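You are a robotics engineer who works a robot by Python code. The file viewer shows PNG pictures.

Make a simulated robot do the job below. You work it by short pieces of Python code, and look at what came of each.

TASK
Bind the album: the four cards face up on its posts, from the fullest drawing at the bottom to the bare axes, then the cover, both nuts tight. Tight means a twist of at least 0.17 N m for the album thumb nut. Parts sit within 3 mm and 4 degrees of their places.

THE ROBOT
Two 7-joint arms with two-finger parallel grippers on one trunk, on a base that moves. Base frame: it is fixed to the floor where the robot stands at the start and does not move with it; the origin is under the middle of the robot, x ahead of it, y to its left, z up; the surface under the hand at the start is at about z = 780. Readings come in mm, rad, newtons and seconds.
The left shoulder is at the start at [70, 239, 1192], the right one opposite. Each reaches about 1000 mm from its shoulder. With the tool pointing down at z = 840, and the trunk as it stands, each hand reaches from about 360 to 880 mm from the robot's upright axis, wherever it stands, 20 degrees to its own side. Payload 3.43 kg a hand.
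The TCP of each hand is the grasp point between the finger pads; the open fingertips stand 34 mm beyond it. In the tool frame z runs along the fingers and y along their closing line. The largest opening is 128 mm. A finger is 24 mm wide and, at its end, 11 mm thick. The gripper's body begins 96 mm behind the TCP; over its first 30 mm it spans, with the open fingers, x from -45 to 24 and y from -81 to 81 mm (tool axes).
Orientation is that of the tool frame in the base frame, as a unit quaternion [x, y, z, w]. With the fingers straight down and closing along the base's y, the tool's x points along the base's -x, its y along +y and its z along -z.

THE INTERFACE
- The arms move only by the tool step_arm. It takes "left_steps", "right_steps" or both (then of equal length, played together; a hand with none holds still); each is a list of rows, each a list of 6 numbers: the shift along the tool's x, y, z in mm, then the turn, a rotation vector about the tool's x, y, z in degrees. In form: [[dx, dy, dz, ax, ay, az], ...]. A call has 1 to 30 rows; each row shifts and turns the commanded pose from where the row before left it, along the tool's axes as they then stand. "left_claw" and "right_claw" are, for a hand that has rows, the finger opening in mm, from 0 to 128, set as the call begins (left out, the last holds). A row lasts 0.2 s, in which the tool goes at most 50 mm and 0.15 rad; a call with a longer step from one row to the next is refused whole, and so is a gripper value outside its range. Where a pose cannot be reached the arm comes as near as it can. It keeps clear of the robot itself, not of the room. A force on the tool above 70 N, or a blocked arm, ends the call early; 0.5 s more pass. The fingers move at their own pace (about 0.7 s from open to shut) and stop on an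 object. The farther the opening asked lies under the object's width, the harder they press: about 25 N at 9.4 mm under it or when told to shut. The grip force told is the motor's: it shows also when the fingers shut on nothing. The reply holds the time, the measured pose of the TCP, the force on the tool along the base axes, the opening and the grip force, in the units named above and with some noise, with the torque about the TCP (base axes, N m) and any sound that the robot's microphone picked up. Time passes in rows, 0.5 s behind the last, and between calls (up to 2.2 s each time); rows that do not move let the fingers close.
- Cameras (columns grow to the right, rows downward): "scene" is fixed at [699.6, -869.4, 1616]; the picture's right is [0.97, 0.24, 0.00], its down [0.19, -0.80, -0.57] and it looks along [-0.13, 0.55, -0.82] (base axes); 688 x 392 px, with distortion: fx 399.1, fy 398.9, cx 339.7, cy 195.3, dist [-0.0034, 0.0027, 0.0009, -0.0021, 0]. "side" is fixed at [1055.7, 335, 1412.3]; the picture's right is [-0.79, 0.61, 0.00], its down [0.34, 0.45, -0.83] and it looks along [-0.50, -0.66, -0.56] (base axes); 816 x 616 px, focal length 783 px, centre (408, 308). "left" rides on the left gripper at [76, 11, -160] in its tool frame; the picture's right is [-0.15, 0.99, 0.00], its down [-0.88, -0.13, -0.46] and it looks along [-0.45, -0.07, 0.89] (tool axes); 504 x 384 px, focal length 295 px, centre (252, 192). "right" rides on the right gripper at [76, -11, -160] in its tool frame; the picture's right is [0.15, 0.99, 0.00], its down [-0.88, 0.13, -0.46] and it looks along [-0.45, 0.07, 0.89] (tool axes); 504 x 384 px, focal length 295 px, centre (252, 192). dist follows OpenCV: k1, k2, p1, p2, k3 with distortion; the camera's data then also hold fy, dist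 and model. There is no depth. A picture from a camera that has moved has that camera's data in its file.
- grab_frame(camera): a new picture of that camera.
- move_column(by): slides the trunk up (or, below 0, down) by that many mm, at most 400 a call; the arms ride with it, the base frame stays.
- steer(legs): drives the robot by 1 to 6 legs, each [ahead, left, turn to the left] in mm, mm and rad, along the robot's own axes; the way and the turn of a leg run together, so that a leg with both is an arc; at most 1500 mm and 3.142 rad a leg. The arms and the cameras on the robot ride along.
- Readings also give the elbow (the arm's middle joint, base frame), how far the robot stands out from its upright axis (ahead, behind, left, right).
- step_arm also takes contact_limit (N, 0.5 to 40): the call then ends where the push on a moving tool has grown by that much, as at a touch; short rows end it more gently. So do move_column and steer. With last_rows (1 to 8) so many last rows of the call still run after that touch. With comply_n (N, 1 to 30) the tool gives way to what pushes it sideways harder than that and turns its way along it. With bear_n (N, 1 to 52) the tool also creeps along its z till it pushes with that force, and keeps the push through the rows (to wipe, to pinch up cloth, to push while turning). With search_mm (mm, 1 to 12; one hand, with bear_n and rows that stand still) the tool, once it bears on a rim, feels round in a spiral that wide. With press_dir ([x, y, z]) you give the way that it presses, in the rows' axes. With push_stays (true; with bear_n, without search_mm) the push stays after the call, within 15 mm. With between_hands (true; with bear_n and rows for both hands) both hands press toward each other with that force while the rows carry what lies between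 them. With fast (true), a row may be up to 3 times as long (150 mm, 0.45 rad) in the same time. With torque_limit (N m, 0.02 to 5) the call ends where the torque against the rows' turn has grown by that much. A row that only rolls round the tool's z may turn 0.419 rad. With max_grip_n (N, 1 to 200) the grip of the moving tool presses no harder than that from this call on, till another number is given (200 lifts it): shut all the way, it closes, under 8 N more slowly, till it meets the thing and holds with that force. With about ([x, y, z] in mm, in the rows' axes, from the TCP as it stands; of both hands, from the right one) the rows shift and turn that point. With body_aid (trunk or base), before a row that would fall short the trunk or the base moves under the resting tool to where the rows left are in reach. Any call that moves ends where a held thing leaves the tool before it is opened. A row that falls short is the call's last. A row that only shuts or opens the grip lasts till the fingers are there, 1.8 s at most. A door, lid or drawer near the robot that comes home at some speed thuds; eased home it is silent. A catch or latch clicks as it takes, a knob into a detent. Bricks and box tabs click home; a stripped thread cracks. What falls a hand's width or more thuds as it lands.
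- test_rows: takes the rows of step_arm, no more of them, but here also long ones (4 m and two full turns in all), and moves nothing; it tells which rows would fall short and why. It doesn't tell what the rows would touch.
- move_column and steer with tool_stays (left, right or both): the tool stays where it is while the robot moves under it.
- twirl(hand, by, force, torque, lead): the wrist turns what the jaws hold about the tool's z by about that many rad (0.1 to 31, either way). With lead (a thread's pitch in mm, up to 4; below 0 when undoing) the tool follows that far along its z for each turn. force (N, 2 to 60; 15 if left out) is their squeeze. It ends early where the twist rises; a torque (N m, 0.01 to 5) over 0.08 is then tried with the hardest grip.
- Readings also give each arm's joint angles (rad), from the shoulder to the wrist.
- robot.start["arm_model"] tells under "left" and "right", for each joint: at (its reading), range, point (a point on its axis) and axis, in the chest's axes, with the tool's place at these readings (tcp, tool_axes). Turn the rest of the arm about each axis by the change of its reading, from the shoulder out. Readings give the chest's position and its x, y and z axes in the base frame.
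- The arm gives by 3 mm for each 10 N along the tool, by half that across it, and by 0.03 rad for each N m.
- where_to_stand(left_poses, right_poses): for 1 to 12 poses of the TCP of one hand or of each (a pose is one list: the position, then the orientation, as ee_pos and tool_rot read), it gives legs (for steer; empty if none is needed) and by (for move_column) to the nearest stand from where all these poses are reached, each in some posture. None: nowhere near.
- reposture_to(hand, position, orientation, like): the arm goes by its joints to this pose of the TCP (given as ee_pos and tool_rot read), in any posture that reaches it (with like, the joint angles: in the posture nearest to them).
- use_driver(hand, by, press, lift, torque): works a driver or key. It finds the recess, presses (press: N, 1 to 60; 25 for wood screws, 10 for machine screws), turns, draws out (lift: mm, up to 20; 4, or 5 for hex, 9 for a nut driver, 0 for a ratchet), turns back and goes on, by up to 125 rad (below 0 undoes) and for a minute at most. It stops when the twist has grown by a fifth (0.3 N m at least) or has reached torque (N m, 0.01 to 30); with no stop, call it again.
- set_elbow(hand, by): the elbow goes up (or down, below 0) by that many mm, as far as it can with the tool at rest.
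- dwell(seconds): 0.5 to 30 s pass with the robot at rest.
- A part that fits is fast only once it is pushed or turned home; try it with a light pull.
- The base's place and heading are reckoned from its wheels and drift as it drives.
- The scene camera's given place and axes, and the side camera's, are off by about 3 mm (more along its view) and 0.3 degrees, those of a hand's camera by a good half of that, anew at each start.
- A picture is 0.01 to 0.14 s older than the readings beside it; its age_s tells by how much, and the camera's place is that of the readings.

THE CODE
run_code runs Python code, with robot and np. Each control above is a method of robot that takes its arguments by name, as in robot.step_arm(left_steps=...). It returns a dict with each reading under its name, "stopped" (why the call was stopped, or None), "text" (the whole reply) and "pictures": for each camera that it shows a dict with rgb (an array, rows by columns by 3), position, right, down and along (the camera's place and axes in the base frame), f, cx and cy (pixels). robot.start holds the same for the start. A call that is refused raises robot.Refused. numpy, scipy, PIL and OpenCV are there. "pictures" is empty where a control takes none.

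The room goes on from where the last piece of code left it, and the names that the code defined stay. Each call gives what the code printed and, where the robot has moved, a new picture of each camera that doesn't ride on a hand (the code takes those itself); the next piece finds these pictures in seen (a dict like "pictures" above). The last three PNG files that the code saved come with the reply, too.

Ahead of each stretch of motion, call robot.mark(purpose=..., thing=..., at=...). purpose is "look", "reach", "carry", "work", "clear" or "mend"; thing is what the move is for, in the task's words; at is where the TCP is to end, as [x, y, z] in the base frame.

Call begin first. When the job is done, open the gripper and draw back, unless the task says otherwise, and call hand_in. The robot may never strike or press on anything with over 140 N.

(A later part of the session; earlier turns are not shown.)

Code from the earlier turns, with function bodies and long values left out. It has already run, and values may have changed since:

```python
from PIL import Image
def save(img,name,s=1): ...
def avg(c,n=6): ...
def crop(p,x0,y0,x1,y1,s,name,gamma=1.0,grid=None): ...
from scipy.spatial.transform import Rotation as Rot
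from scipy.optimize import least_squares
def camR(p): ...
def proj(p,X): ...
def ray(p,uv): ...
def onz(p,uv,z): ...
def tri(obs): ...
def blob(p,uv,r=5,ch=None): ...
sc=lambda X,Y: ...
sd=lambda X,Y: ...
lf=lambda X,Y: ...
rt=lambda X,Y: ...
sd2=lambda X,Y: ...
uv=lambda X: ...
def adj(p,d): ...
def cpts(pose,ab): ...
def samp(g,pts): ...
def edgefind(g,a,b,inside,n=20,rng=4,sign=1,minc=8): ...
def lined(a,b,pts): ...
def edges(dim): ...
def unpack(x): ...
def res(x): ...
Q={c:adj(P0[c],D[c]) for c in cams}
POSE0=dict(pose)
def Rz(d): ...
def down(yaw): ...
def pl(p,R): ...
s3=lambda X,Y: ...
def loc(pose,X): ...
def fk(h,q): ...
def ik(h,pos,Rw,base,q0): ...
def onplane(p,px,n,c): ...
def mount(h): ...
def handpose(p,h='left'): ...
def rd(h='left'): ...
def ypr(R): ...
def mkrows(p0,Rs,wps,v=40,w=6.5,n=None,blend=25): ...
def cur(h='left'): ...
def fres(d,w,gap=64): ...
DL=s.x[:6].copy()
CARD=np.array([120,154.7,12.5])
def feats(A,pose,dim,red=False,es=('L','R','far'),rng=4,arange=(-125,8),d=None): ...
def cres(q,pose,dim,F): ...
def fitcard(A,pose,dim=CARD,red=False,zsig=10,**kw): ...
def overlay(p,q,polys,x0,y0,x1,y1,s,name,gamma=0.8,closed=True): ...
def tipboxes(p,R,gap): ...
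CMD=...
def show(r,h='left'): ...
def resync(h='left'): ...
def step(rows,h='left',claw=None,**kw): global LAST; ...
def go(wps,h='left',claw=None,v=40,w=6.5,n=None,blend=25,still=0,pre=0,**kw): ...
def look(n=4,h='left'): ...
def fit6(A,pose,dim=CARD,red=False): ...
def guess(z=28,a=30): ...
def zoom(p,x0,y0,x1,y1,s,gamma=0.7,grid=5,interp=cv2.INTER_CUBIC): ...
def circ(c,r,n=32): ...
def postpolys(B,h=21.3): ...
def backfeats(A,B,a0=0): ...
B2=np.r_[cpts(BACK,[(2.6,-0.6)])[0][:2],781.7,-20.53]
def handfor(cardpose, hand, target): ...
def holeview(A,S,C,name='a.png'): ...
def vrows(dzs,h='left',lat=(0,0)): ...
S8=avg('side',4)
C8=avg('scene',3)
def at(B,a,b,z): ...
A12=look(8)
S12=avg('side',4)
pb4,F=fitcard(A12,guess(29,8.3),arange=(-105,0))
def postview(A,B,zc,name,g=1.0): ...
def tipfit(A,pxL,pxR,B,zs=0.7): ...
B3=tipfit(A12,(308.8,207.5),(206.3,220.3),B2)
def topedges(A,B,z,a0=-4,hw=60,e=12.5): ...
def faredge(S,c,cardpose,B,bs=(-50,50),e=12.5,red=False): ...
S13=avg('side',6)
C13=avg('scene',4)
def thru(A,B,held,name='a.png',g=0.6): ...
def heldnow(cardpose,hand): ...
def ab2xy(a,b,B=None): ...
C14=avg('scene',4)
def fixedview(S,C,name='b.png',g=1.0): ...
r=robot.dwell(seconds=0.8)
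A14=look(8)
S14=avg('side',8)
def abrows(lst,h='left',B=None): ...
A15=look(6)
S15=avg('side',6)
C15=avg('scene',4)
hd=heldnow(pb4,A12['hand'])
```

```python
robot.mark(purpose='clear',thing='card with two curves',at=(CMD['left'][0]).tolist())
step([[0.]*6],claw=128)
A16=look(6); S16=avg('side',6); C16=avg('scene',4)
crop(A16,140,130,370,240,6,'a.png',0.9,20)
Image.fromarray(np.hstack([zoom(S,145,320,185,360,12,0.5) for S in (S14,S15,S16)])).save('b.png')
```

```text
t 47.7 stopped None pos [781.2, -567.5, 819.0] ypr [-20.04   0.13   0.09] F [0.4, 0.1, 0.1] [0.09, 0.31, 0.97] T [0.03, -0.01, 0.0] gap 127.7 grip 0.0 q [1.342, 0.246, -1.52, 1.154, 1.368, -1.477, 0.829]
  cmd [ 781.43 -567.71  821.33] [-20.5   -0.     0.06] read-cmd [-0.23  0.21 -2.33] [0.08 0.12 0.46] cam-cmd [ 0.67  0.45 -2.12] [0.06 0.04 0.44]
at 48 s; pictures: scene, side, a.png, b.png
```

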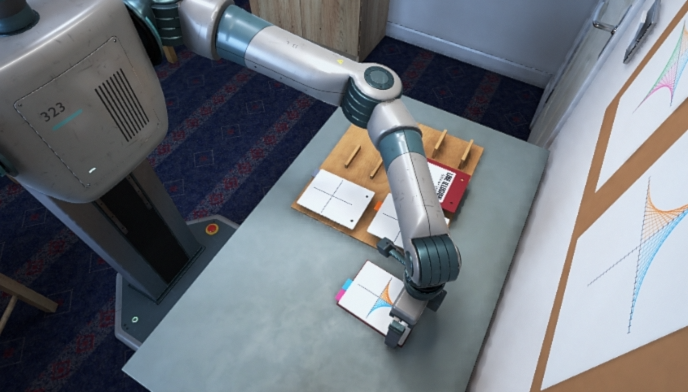

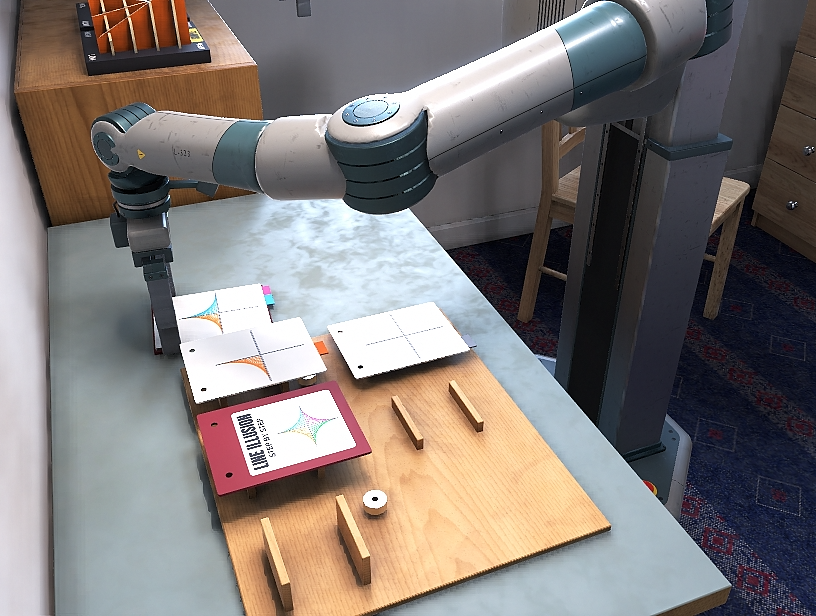

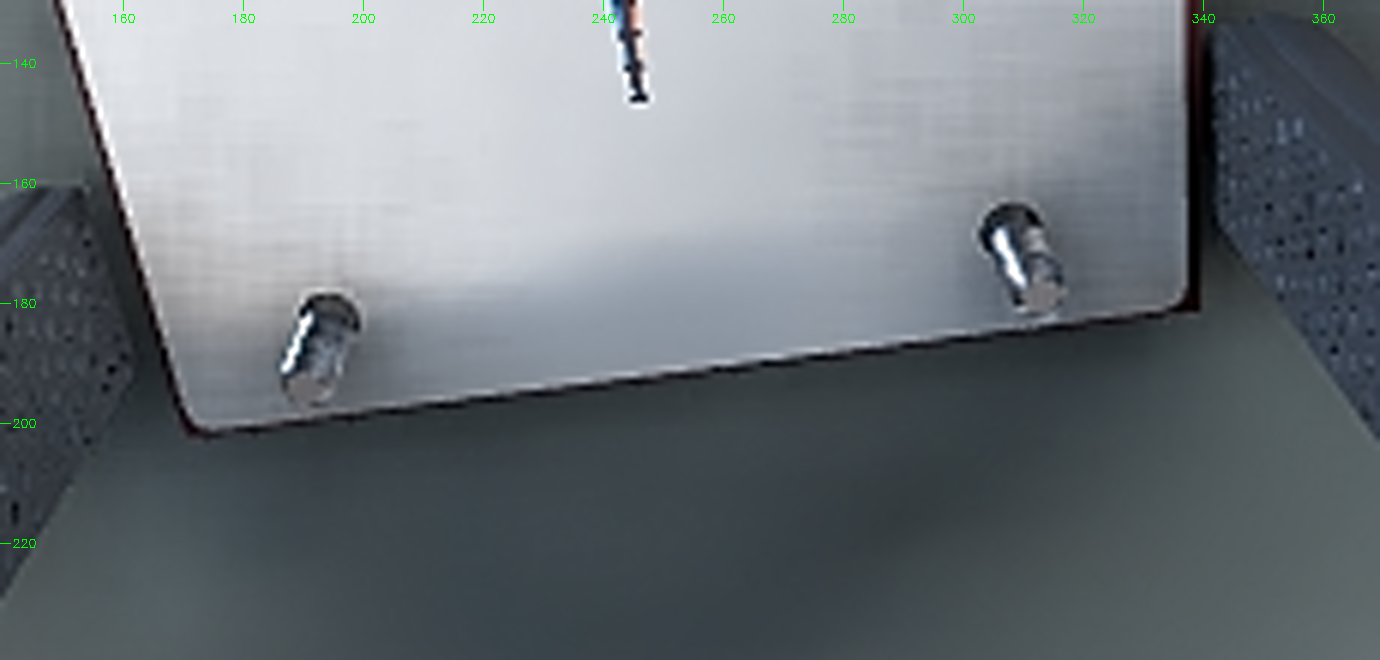

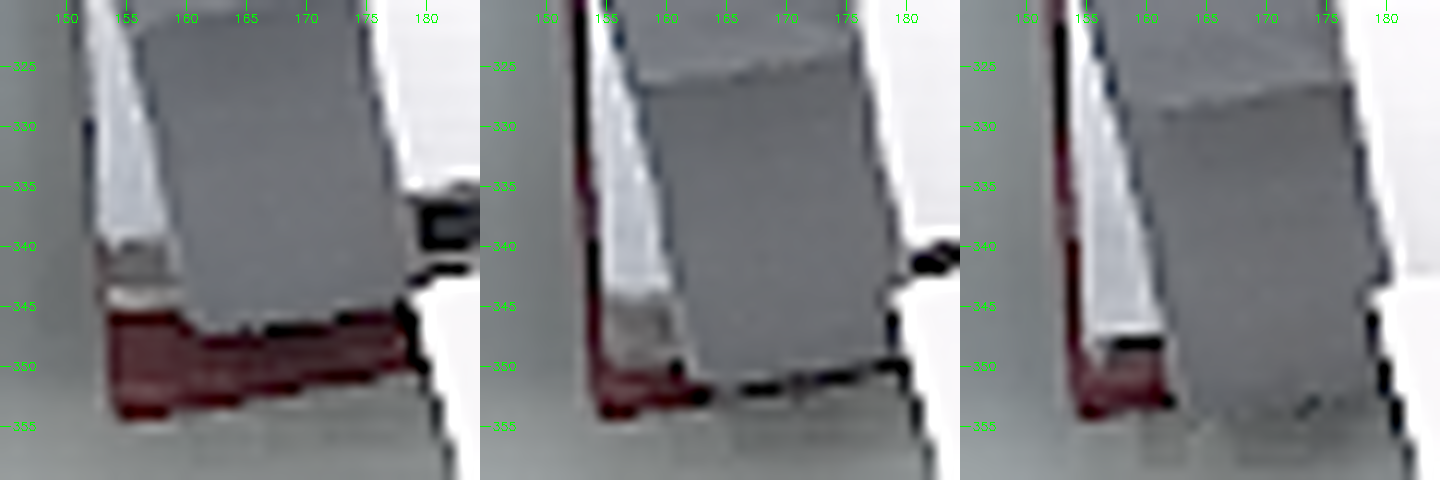

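```python
resync()
A16=look(4)
def fitstack(A,pose,dim=CARD,red=False,arange=(-100,6)):
    pose=np.array(pose,float); q=adj(A,DL)
    for rng in (5,3,2):
        F=(feats(A,pose,dim,red,rng=rng,arange=arange)[0],[])
        pose=least_squares(lambda y:cres(q,y,dim,F),pose,loss='soft_l1',f_scale=0.7).x
    return pose
st2=fitstack(A16,guess(33,8.5)); print('stack',st2,loc(st2,CMD['left'][0]))
B4=np.r_[st2[:2],st2[2]-4,st2[3]]
ORA=POSE0['or']+[3.3,6.6,-4,0]
p,R=CMD['left']
hov=cpts(ORA,[(-9,0,34+10)])[0]
robot.mark(purpose='reach',thing='card with one curve',at=cpts(ORA,[(-9,0,31)])[0].tolist())
w1=p.copy(); w1[2]=890; w2=hov.copy(); w2[2]=890
go([(w1,R),(w2,down(ORA[3])),(hov,down(ORA[3]))],v=32,blend=22,still=1)
A17=look(4); S17=avg('side',6); C17=avg('scene',6)
po,F=fitcard(A17,ORA,arange=(-105,8)); print(po,loc(po,CMD['left'][0]))
crop(A17,0,0,504,300,2,'a.png',0.8,20)
fixedview(S17,C17)
```

```text
stack [ 789.96 -570.18  785.58  -20.56] [-8.91 -0.41 33.49]
t 50.4 stopped None pos [806.6, -389.8, 871.9] ypr [-15.29  -0.24  -0.08] F [-0.2, 0.0, -0.2] None T [0.02, 0.04, 0.0] gap 127.7 grip 0.1 q [1.382, 0.621, -1.468, 1.419, 1.417, -1.534, 0.791]
  cmd [ 806.9  -389.72  871.04] [-15.34   0.     0.  ] read-cmd [-0.3  -0.08  0.86] [-0.14 -0.21  0.05] cam-cmd [1.91 0.37 0.94] [ 0.01 -0.15 -0.06]
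    L 21 60.06 0.11;    R 25 -60.0 0.05;    far 25 12.5 0.09;[array([-0.14, 39.67]), array([  0.32, -39.96])]
[ 813.85 -391.95  826.83  -15.1 ] [-7.29  0.34 44.2 ]
at 50 s; pictures: scene, side, a.png, b.png
```

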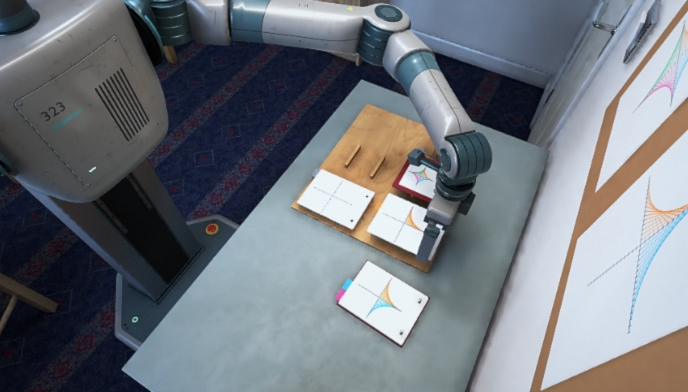

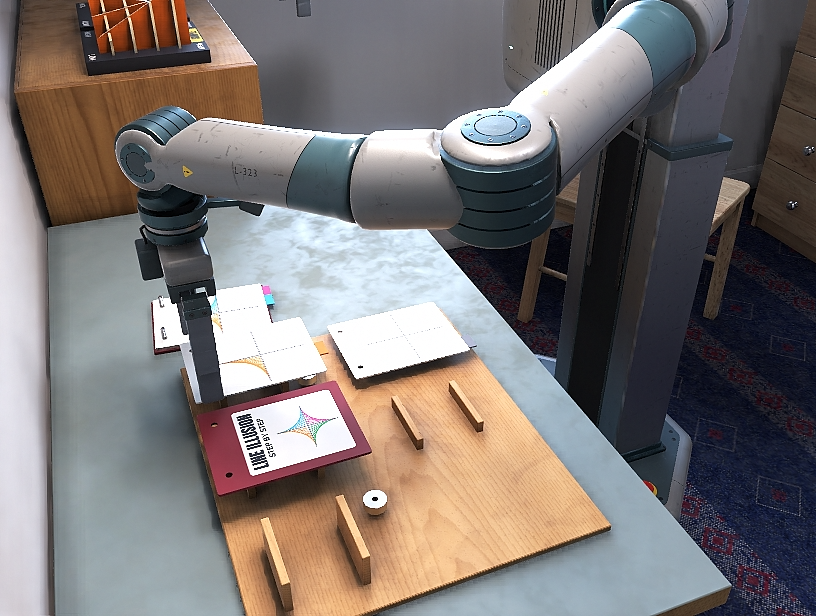

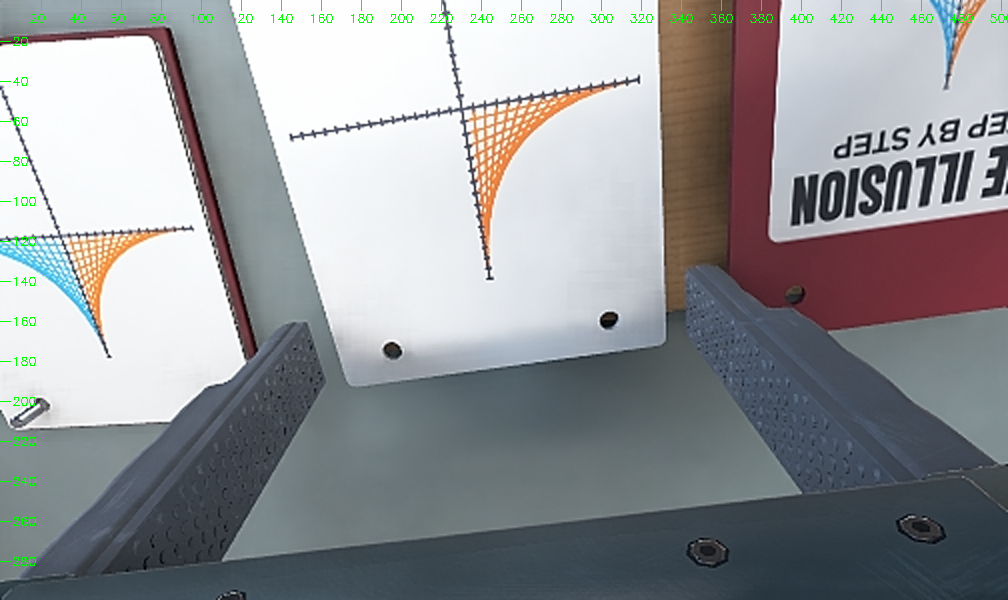

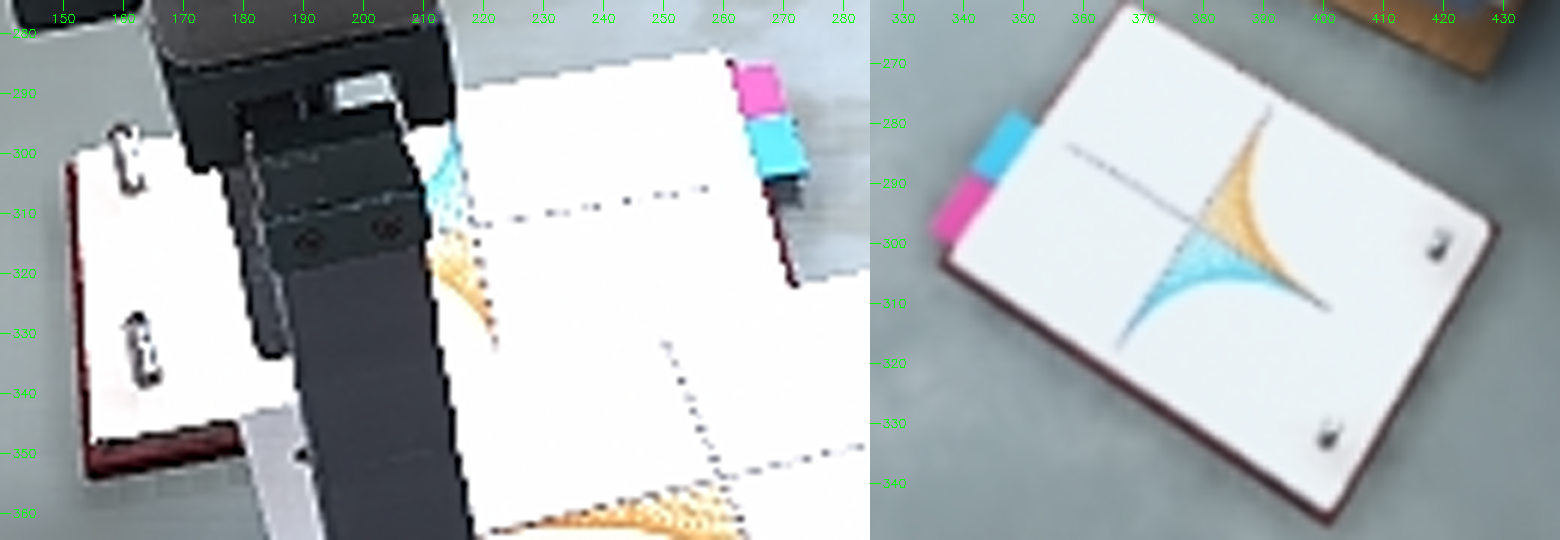

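```python
po=fitstack(A17,po); print(po)
tgt=cpts(po,[(-12,0,30.8)])[0]
go([(tgt,down(po[3]-0.1))],v=7,still=1)
A18=look(4)
po2=fitstack(A18,po); l=loc(po2,CMD['left'][0]); print(po2,l)
if abs(l[1])<2 and 29<l[2]<31.8:
    step([[0.]*6],claw=0,max_grip_n=18)
    A19=look(4); po3=fitstack(A19,po2); print(po3,loc(po3,CMD['left'][0]))
    crop(A19,100,60,420,260,4,'a.png',0.8,20)
    crop(avg('side',4),170,360,260,430,10,'b.png',0.8,10)
```

```text
[ 813.73 -391.97  826.99  -15.18]
t 51.7 stopped None pos [802.7, -389.2, 859.9] ypr [-15.29  -0.24  -0.08] F [-0.4, -0.4, 0.0] None T [-0.02, -0.02, 0.03] gap 127.7 grip 0.2 q [1.363, 0.628, -1.471, 1.435, 1.405, -1.52, 0.801]
  cmd [ 802.15 -388.83  857.79] [-15.28   0.     0.  ] read-cmd [ 0.55 -0.37  2.11] [-0.14 -0.21 -0.  ] cam-cmd [0.99 0.43 1.35] [-0.07 -0.16 -0.14]
[ 814.26 -391.97  825.84  -15.11] [-12.52  -0.12  31.95]
at 52 s; pictures: scene, side
```

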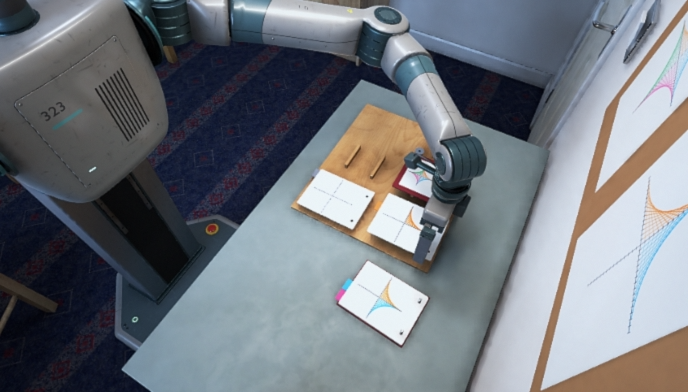

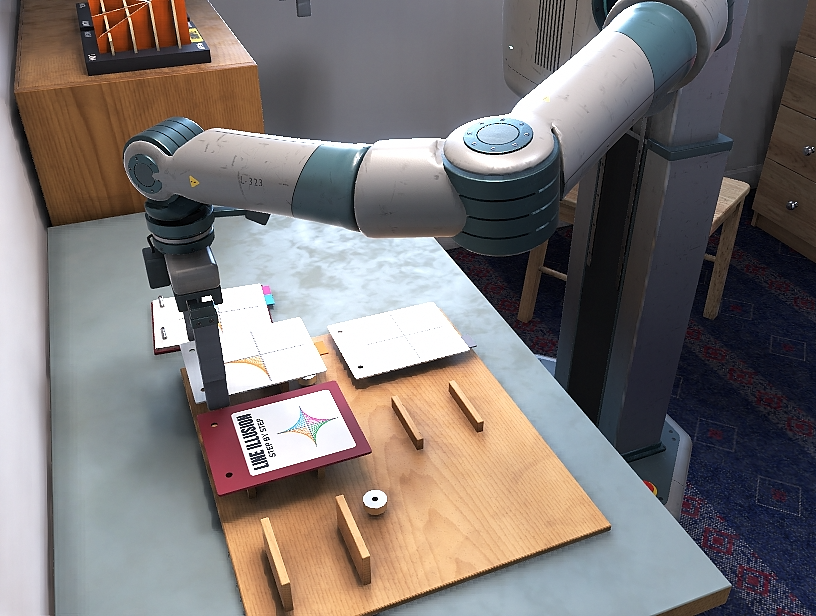

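```python
step(vrows([0.8]))
step([[0.]*6],claw=0,max_grip_n=18)
A19=look(4); po3=fitstack(A19,po2); print(po3,loc(po3,CMD['left'][0]))
crop(A19,100,60,420,260,4,'a.png',0.8,20)
```

```text
t 52.1 stopped None pos [802.5, -389.0, 858.2] ypr [-15.29  -0.24  -0.08] F [-0.1, -0.6, 0.6] None T [-0.01, -0.02, -0.01] gap 127.7 grip 0.0 q [1.361, 0.627, -1.471, 1.433, 1.403, -1.518, 0.799]
  cmd [ 802.15 -388.83  856.99] [-15.28   0.     0.  ] read-cmd [ 0.35 -0.17  1.21] [-0.14 -0.21 -0.  ] cam-cmd [ 1.43 -0.5   1.97] [-0.17 -0.13 -0.1 ]
t 53.2 stopped None pos [803.5, -390.0, 857.7] ypr [-15.51   0.     0.  ] F [-0.2, 0.6, -0.5] [0.16, -0.08, 0.04] T [0.02, -0.02, 0.01] gap 119.3 grip 15.3 q [1.363, 0.625, -1.471, 1.431, 1.405, -1.522, 0.801]
  cmd [ 802.15 -388.83  856.99] [-15.28   0.     0.  ] read-cmd [ 1.35 -1.17  0.71] [-0.   -0.   -0.23] cam-cmd [ 0.85 -1.59  2.58] [ 0.08 -0.01 -0.17]
[ 813.92 -392.21  825.81  -15.43] [-12.25   0.13  31.18]
at 53 s; pictures: scene, side, a.png
```

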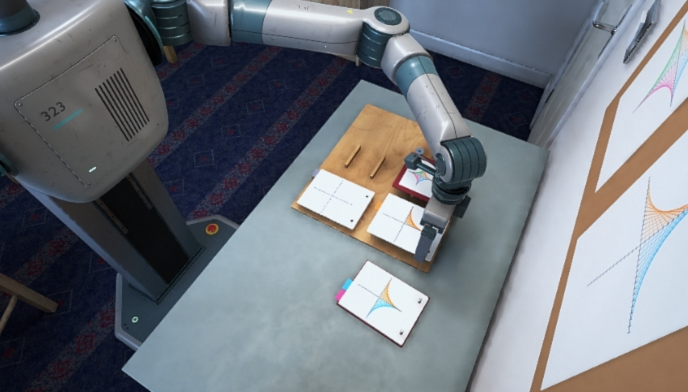

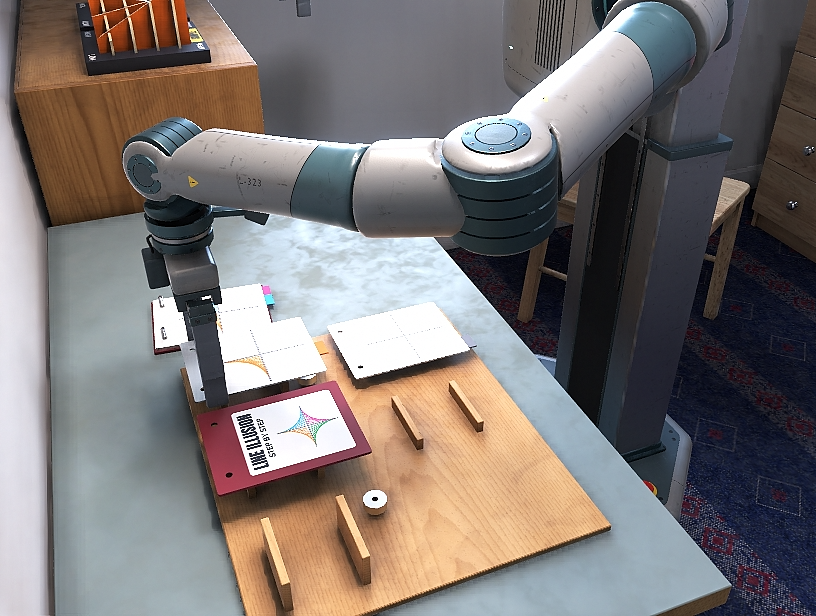

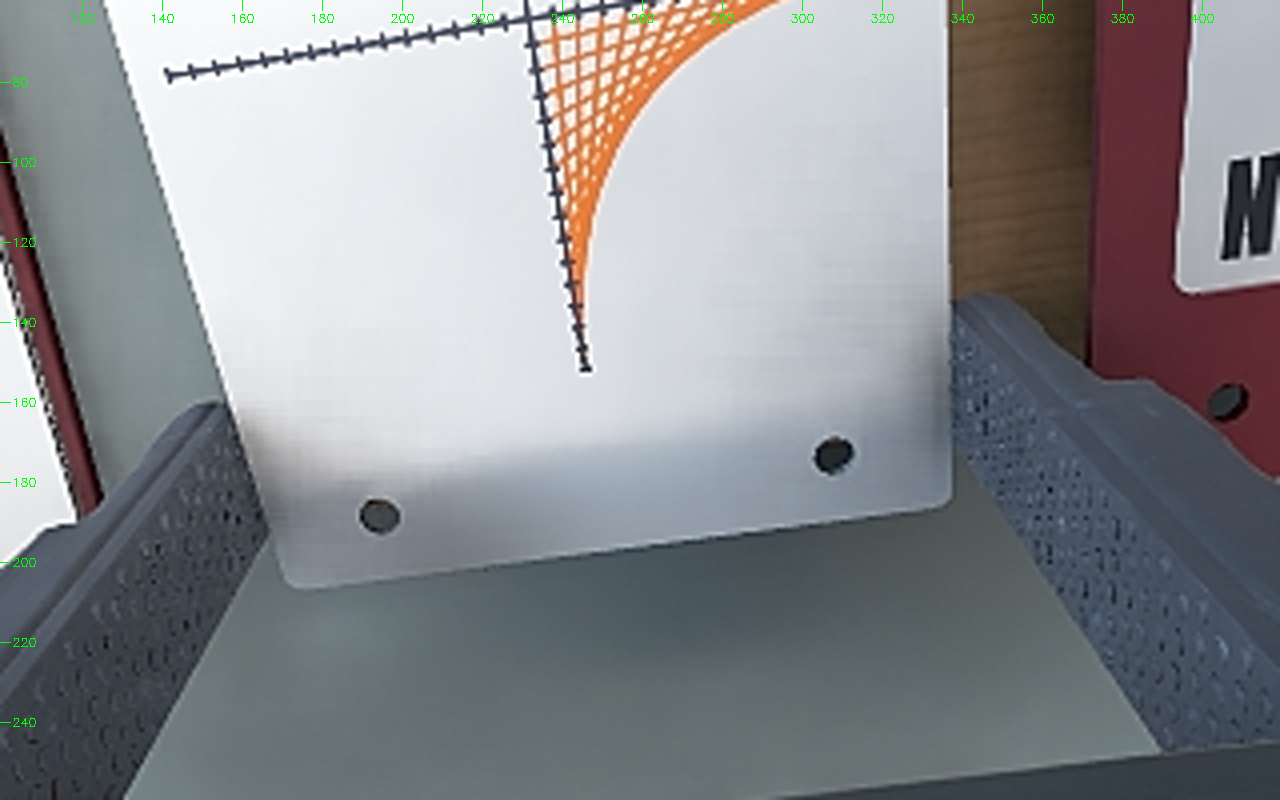

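```python
B4c=B4+[-0.5,0.3,-1,0]
via,vR=handfor(po3,A19['hand'],at(B4c,-25,0,31))
robot.mark(purpose='carry',thing='card with one curve',at=handfor(po3,A19['hand'],at(B4c,0,0,9))[0].tolist())
p,R=CMD['left']
w1=p.copy(); w1[2]=882
w2=via.copy(); w2[2]=880
go([(w1,R),(w2,vR),(via,vR)],v=26,blend=20,still=2)
A20=look(8); S20=avg('side',4); C20=avg('scene',4)
po4,F=fitcard(A20,guess(31.2,12.3),arange=(-105,0)); print(po4,loc(po4,CMD['left'][0]),F[1]); print(heldnow(po3,A19['hand']))
crop(A20,140,150,370,260,6,'a.png',0.9,20)
postview(A20,B4c,4,'b.png')
topedges(A20,B4c,4,a0=3)
```

```text
t 56.1 stopped None pos [755.6, -555.6, 845.1] ypr [-20.51  -0.13  -0.09] F [0.2, -0.6, -0.4] [0.36, 0.1, -0.36] T [0.02, 0.01, -0.01] gap 119.3 grip 14.9 q [1.358, 0.312, -1.504, 1.325, 1.372, -1.517, 0.92]
  cmd [ 754.63 -556.67  842.75] [-20.42   0.     0.  ] read-cmd [0.97 1.07 2.35] [-0.13 -0.09 -0.09] cam-cmd [2.13 0.77 1.55] [-0.   -0.09 -0.01]
    L 16 60.01 0.09;    R 19 -60.05 0.03;    far 24 12.54 0.08;[array([-0.  , 39.96]), array([ -0.11, -39.89])]
[ 766.06 -561.06  811.48  -20.53] [-12.24   0.1   31.28] [(1, array([308.13, 173.55])), (-1, array([194.58, 188.5 ]))]
[ 766.05 -561.1   811.58  -20.56]
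tips predicted L,R [[307.74412301921114, 198.3572736017187], [204.0463250647676, 211.54487139584234]]
2 [('L', 59.8), ('R', -61.72), ('far', 13.66), ('far', 13.76)]
4 [('L', 59.36), ('R', -61.03), ('far', 12.5), ('far', 12.6)]
6 [('L', 58.92), ('R', -60.34), ('far', 11.34), ('far', 11.43)]
at 56 s; pictures: scene, side, a.png, b.png
```

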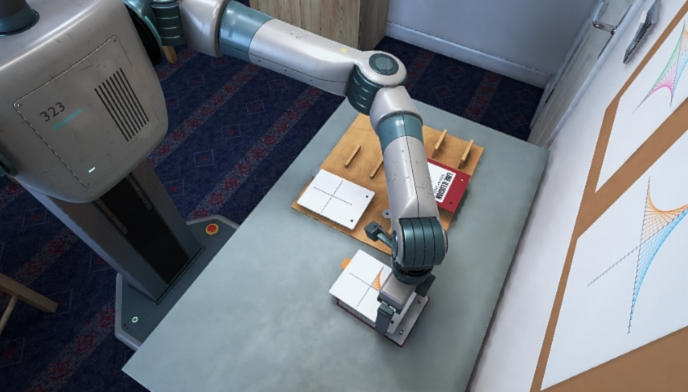

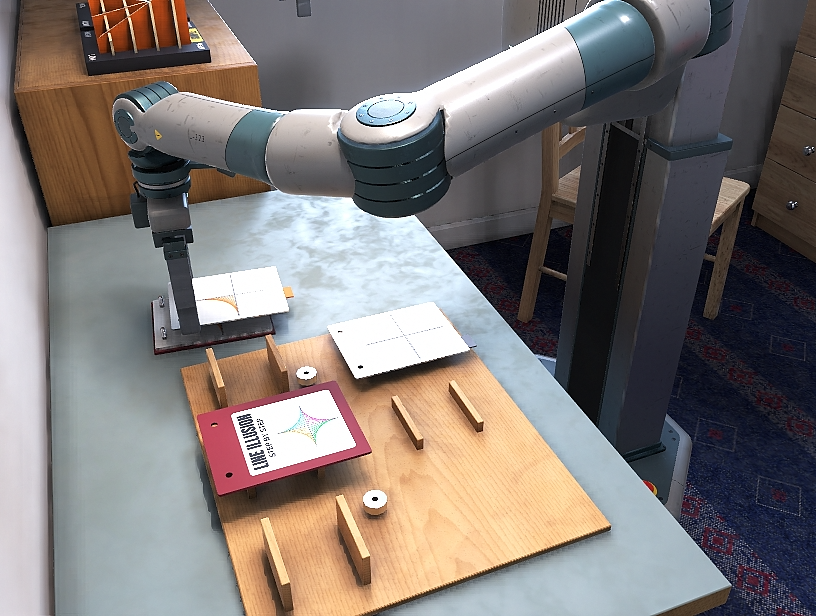

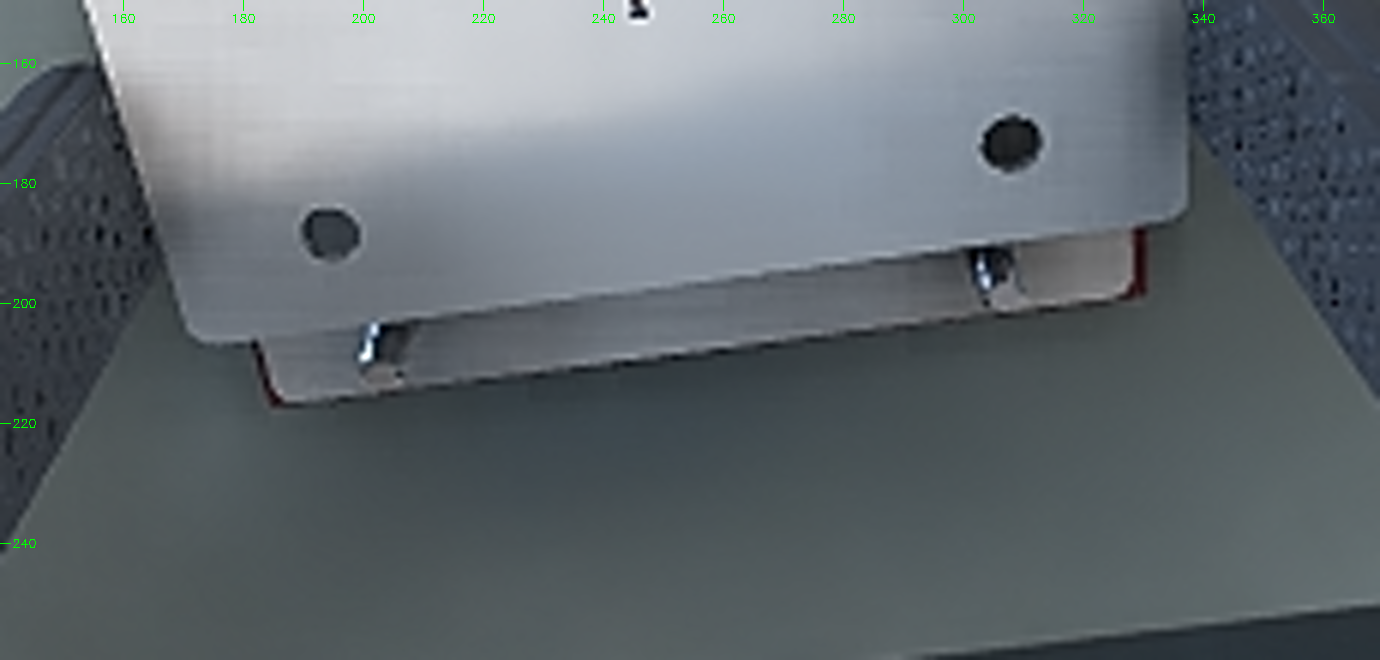

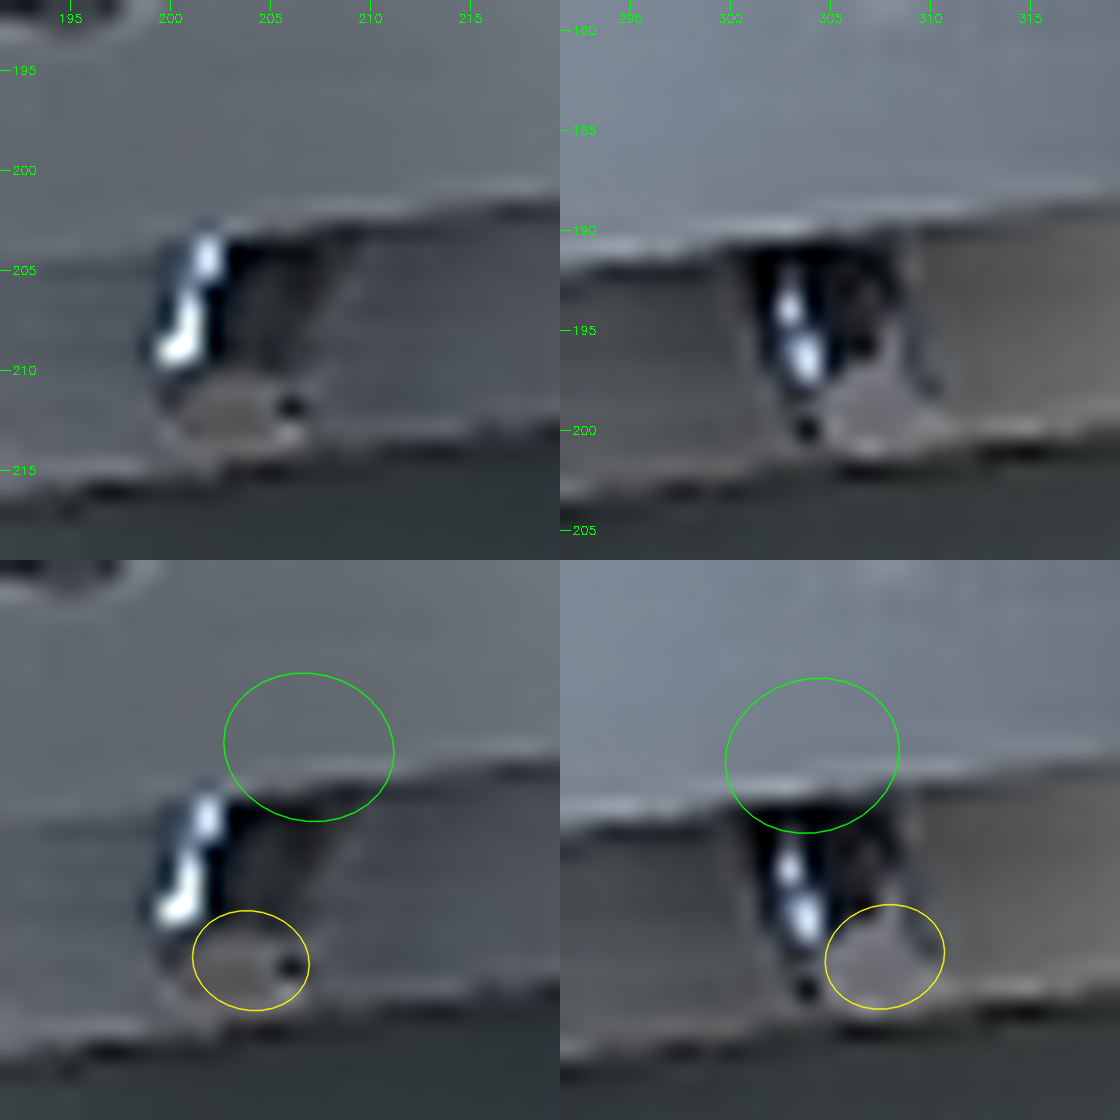

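```python
B5=tipfit(A20,(307.2,199.1),(202.9,212.3),B4c); print(B5,loc(B4c,B5[:3]))
print('stack',faredge(S20,'side',at(B2,0,0,4),B2),faredge(C20,'scene',at(B2,0,0,4),B2,(-52,-30)))
print('held',faredge(S20,'side',po4,B5,(10,52)),faredge(C20,'scene',po4,B5,(-52,-30)))
hp,hR=handfor(po4,A20['hand'],at(B5,-0.4,0,24.5))
go([(hp+[0,0,4],hR),(hp,hR)],v=10,blend=4,still=1)
A21=look(8); S21=avg('side',6); C21=avg('scene',4)
hd=heldnow(po4,A20['hand'])
thru(A21,np.r_[hd[:2],B5[2],hd[3]],hd)
print(faredge(S21,'side',at(B2,0,0,24.5),B2,(10,52)),faredge(C21,'scene',at(B2,0,0,24.5),B2,(-52,-30)))
def sideedges(S,C,B=B2,z=24.5,hw=60,red=False):
    # lateral place and height of the top sheet from its right edge in the side view and its left edge in the scene view
    off=(B-POSE0['back'])[:3]; rows=[];rhs=[]
    for im,c,b,ar in [(S,'side',-hw,(-135,-45)),(C,'scene',hw,(-135,-75))]:
        g=im['rgb'][:,:,2] if not red else im['rgb'][:,:,0]-im['rgb'][:,:,1]; q=Q[c]; cp=at(B,0,0,z)
        a_,b_=proj(q,cpts(cp,[(ar[0],b),(ar[1],b)])-off); ins=proj(q,cpts(cp,[(-60,0)])-off)[0]
        pts=edgefind(g,a_,b_,ins,n=30,rng=3,minc=3)
        l=[np.median([loc(cp,onz(q,p,cp[2]-off[2]+dz)+off)[1]-b for p in pts]) for dz in(0,1)]
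        rows.append([1,-(l[1]-l[0])]); rhs.append(l[0])
    return np.linalg.solve(rows,rhs)+[0,z]
print('b,z: stack',sideedges(S16,C16,z=4),'card2 hover',sideedges(S13,C13),'card2 stop',sideedges(S14,C14,z=17),'card2 low',sideedges(S15,C15,z=10),'card1 stuck',sideedges(S8,C8,z=10),'now',sideedges(S21,C21))
```

```text
[ 789.33 -570.55  781.32  -20.58] [ 0.12 -0.68  0.75]
stack (20, np.float64(0.72), np.float64(0.15)) (20, np.float64(0.48), np.float64(0.1))
held (20, np.float64(0.9), np.float64(0.11)) (20, np.float64(0.57), np.float64(0.0))
t 57.6 stopped None pos [778.1, -565.6, 839.3] ypr [-20.51  -0.13  -0.09] F [0.6, 1.2, 0.4] None T [0.0, -0.02, 0.02] gap 119.3 grip 14.6 q [1.356, 0.264, -1.497, 1.197, 1.37, -1.506, 0.841]
  cmd [ 777.53 -566.01  837.1 ] [-20.47   0.     0.  ] read-cmd [0.57 0.41 2.2 ] [-0.13 -0.09 -0.03] cam-cmd [1.19 0.73 0.06] [-0.13 -0.15  0.03]
(20, np.float64(0.19), np.float64(0.13)) (20, np.float64(0.19), np.float64(0.08))
b,z: stack [-0.12  4.27] card2 hover [ 0.44 24.59] card2 stop [-0.31 17.15] card2 low [ 0.13 10.25] card1 stuck [0.56 9.83] now [ 0.1  25.32]
at 58 s; pictures: scene, side, a.png
```

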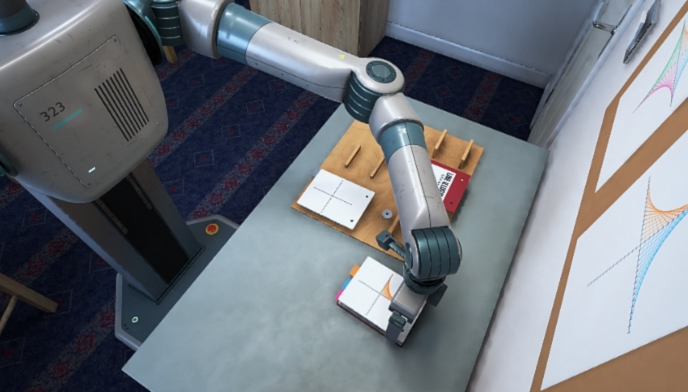

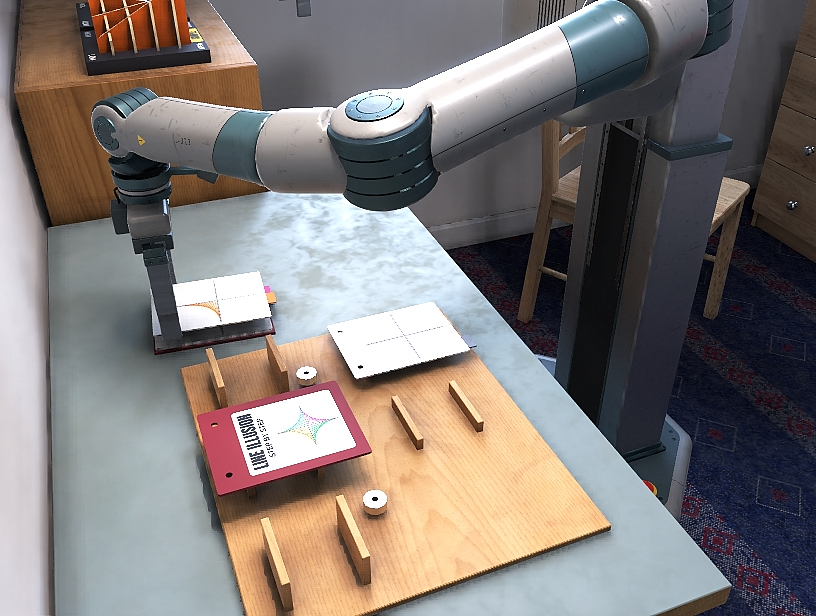

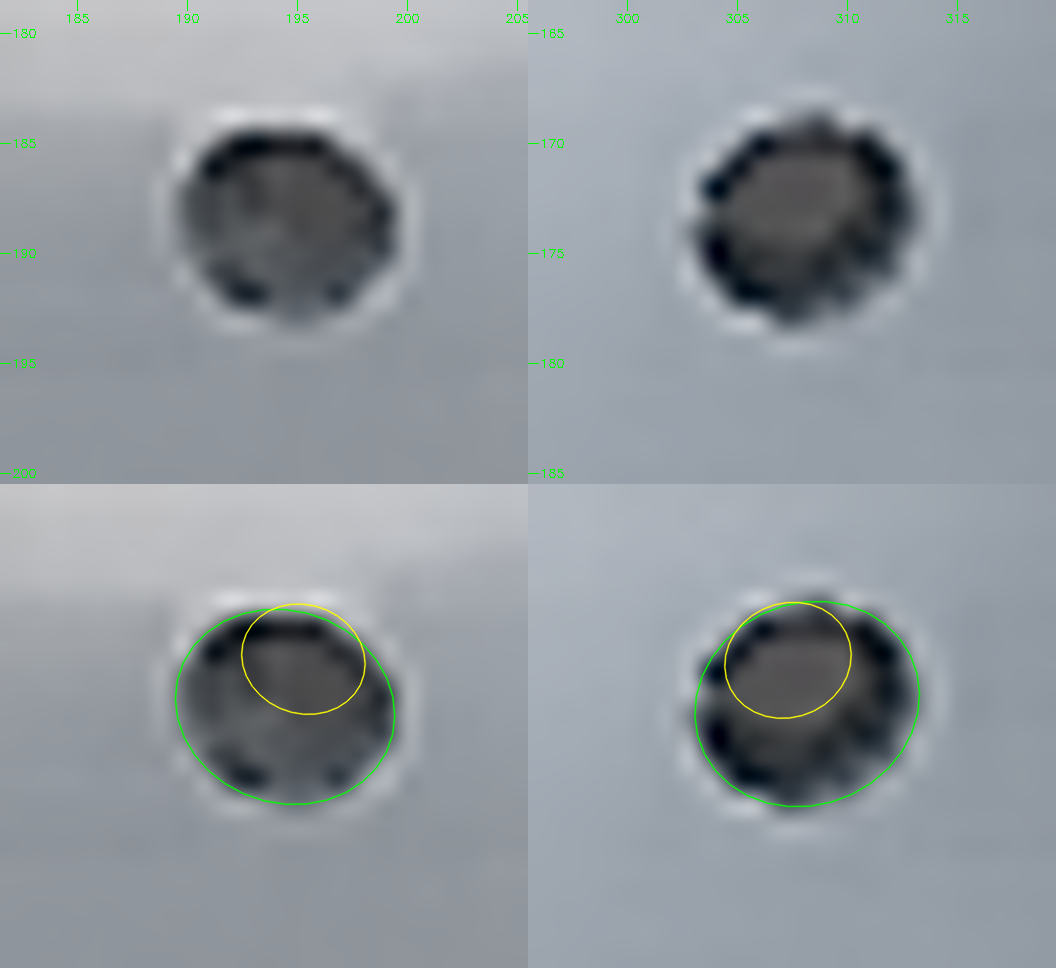

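```python
step(vrows([0.8,1.2,1.4,1.8,2.2,2.2,2,1.6,1.2,1,0.8,0.6],lat=ab2xy(0.35,0)),contact_limit=4)
A22=look(6); S22=avg('side',6); C22=avg('scene',4)
bz=sideedges(S22,C22,z=9.5); print(bz,faredge(S22,'side',at(B2,0,0,bz[1]),B2,(10,52)),faredge(C22,'scene',at(B2,0,0,bz[1]),B2,(-52,-30)))
crop(A22,140,140,370,240,6,'a.png',0.9,20)
```

```text
t 60.3 stopped None pos [778.1, -566.1, 823.1] ypr [-20.51  -0.11   0.02] F [0.8, -0.7, 2.5] None T [0.01, -0.05, -0.01] gap 119.3 grip 14.4 q [1.335, 0.257, -1.501, 1.182, 1.354, -1.487, 0.834]
  cmd [ 777.86 -566.13  820.3 ] [-20.47   0.     0.  ] read-cmd [0.24 0.03 2.8 ] [-0.02 -0.11 -0.03] cam-cmd [0.91 0.07 3.77] [-0.05 -0.21  0.01]
[-0.28  9.58] (20, np.float64(0.38), np.float64(0.11)) (20, np.float64(0.19), np.float64(0.08))
at 60 s; pictures: scene, side, a.png
```

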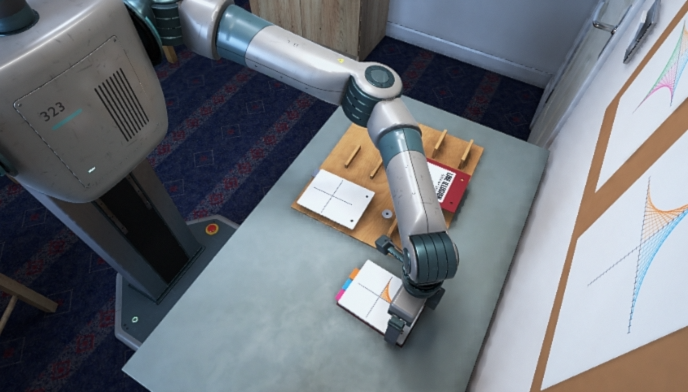

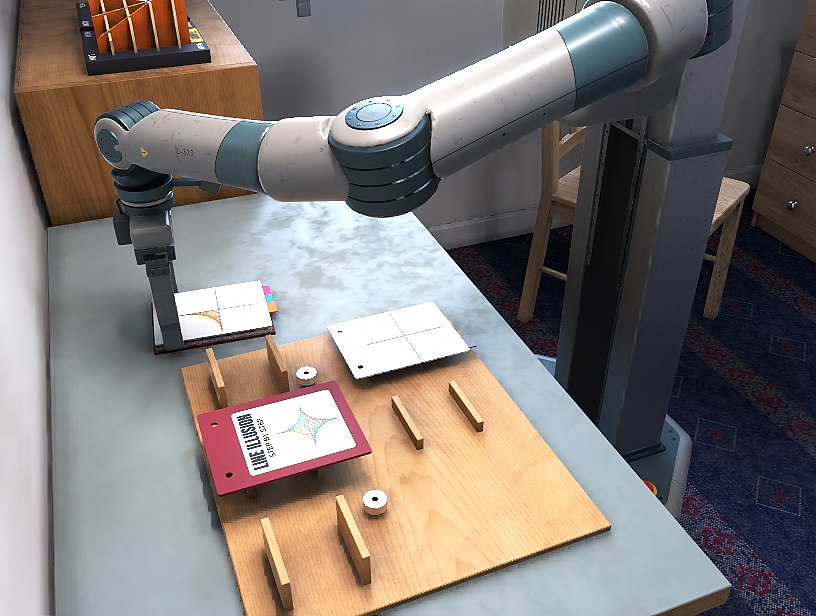

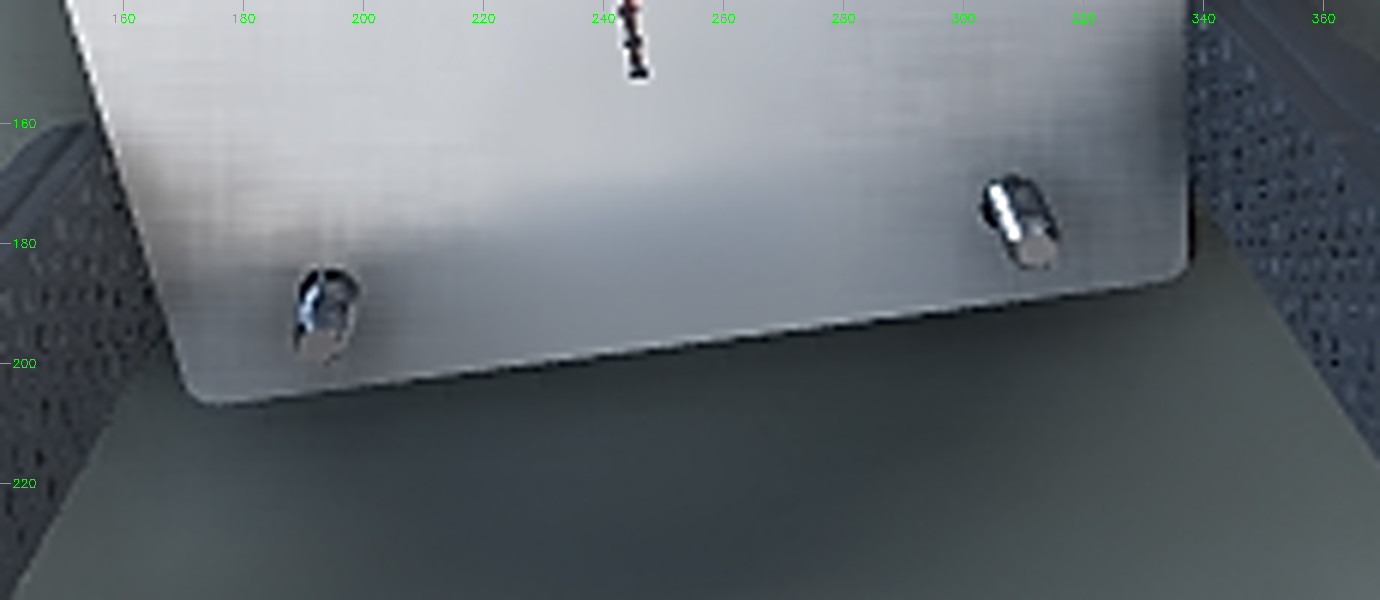

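```python
step(abrows([(0.45,0.35,0.3,0)]))
robot.mark(purpose='clear',thing='card with one curve',at=(CMD['left'][0]).tolist())
step([[0.]*6],claw=128)
A23=look(6); S23=avg('side',6); C23=avg('scene',4)
st3=fitstack(A23,guess(34,12.3)); print('stack',st3,loc(st3,CMD['left'][0]),sideedges(S23,C23,z=6))
crop(A23,140,130,370,240,6,'a.png',0.9,20)
Image.fromarray(np.hstack([zoom(S,145,320,200,360,9,0.5) for S in (S16,S22,S23)])).save('b.png')
```

```text
t 60.5 stopped None pos [777.9, -566.0, 823.1] ypr [-20.73  -0.23   0.04] F [-0.9, -0.9, 2.7] None T [0.03, -0.03, -0.05] gap 119.3 grip 14.5 q [1.335, 0.258, -1.501, 1.183, 1.354, -1.487, 0.834]
  cmd [ 778.4  -565.96  820.6 ] [-20.47   0.     0.  ] read-cmd [-0.5  -0.04  2.5 ] [-0.04 -0.23 -0.26] cam-cmd [0.21 0.12 3.37] [-0.06 -0.19 -0.03]
t 61.1 stopped None pos [778.9, -565.9, 820.7] ypr [-20.51   0.     0.  ] F [0.2, 0.6, 1.1] [-0.02, -0.32, 0.83] T [0.0, -0.01, -0.02] gap 127.9 grip 0.1 q [1.333, 0.255, -1.503, 1.175, 1.354, -1.487, 0.831]
  cmd [ 778.4  -565.96  820.6 ] [-20.47   0.     0.  ] read-cmd [0.5  0.06 0.1 ] [-0.   -0.   -0.03] cam-cmd [-0.05  1.6   1.95] [ 0.02  0.03 -0.08]
stack [ 789.48 -570.55  787.76  -20.41] [-11.99   0.44  32.84] [0.13 6.25]
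at 61 s; pictures: scene, side, a.png, b.png
```

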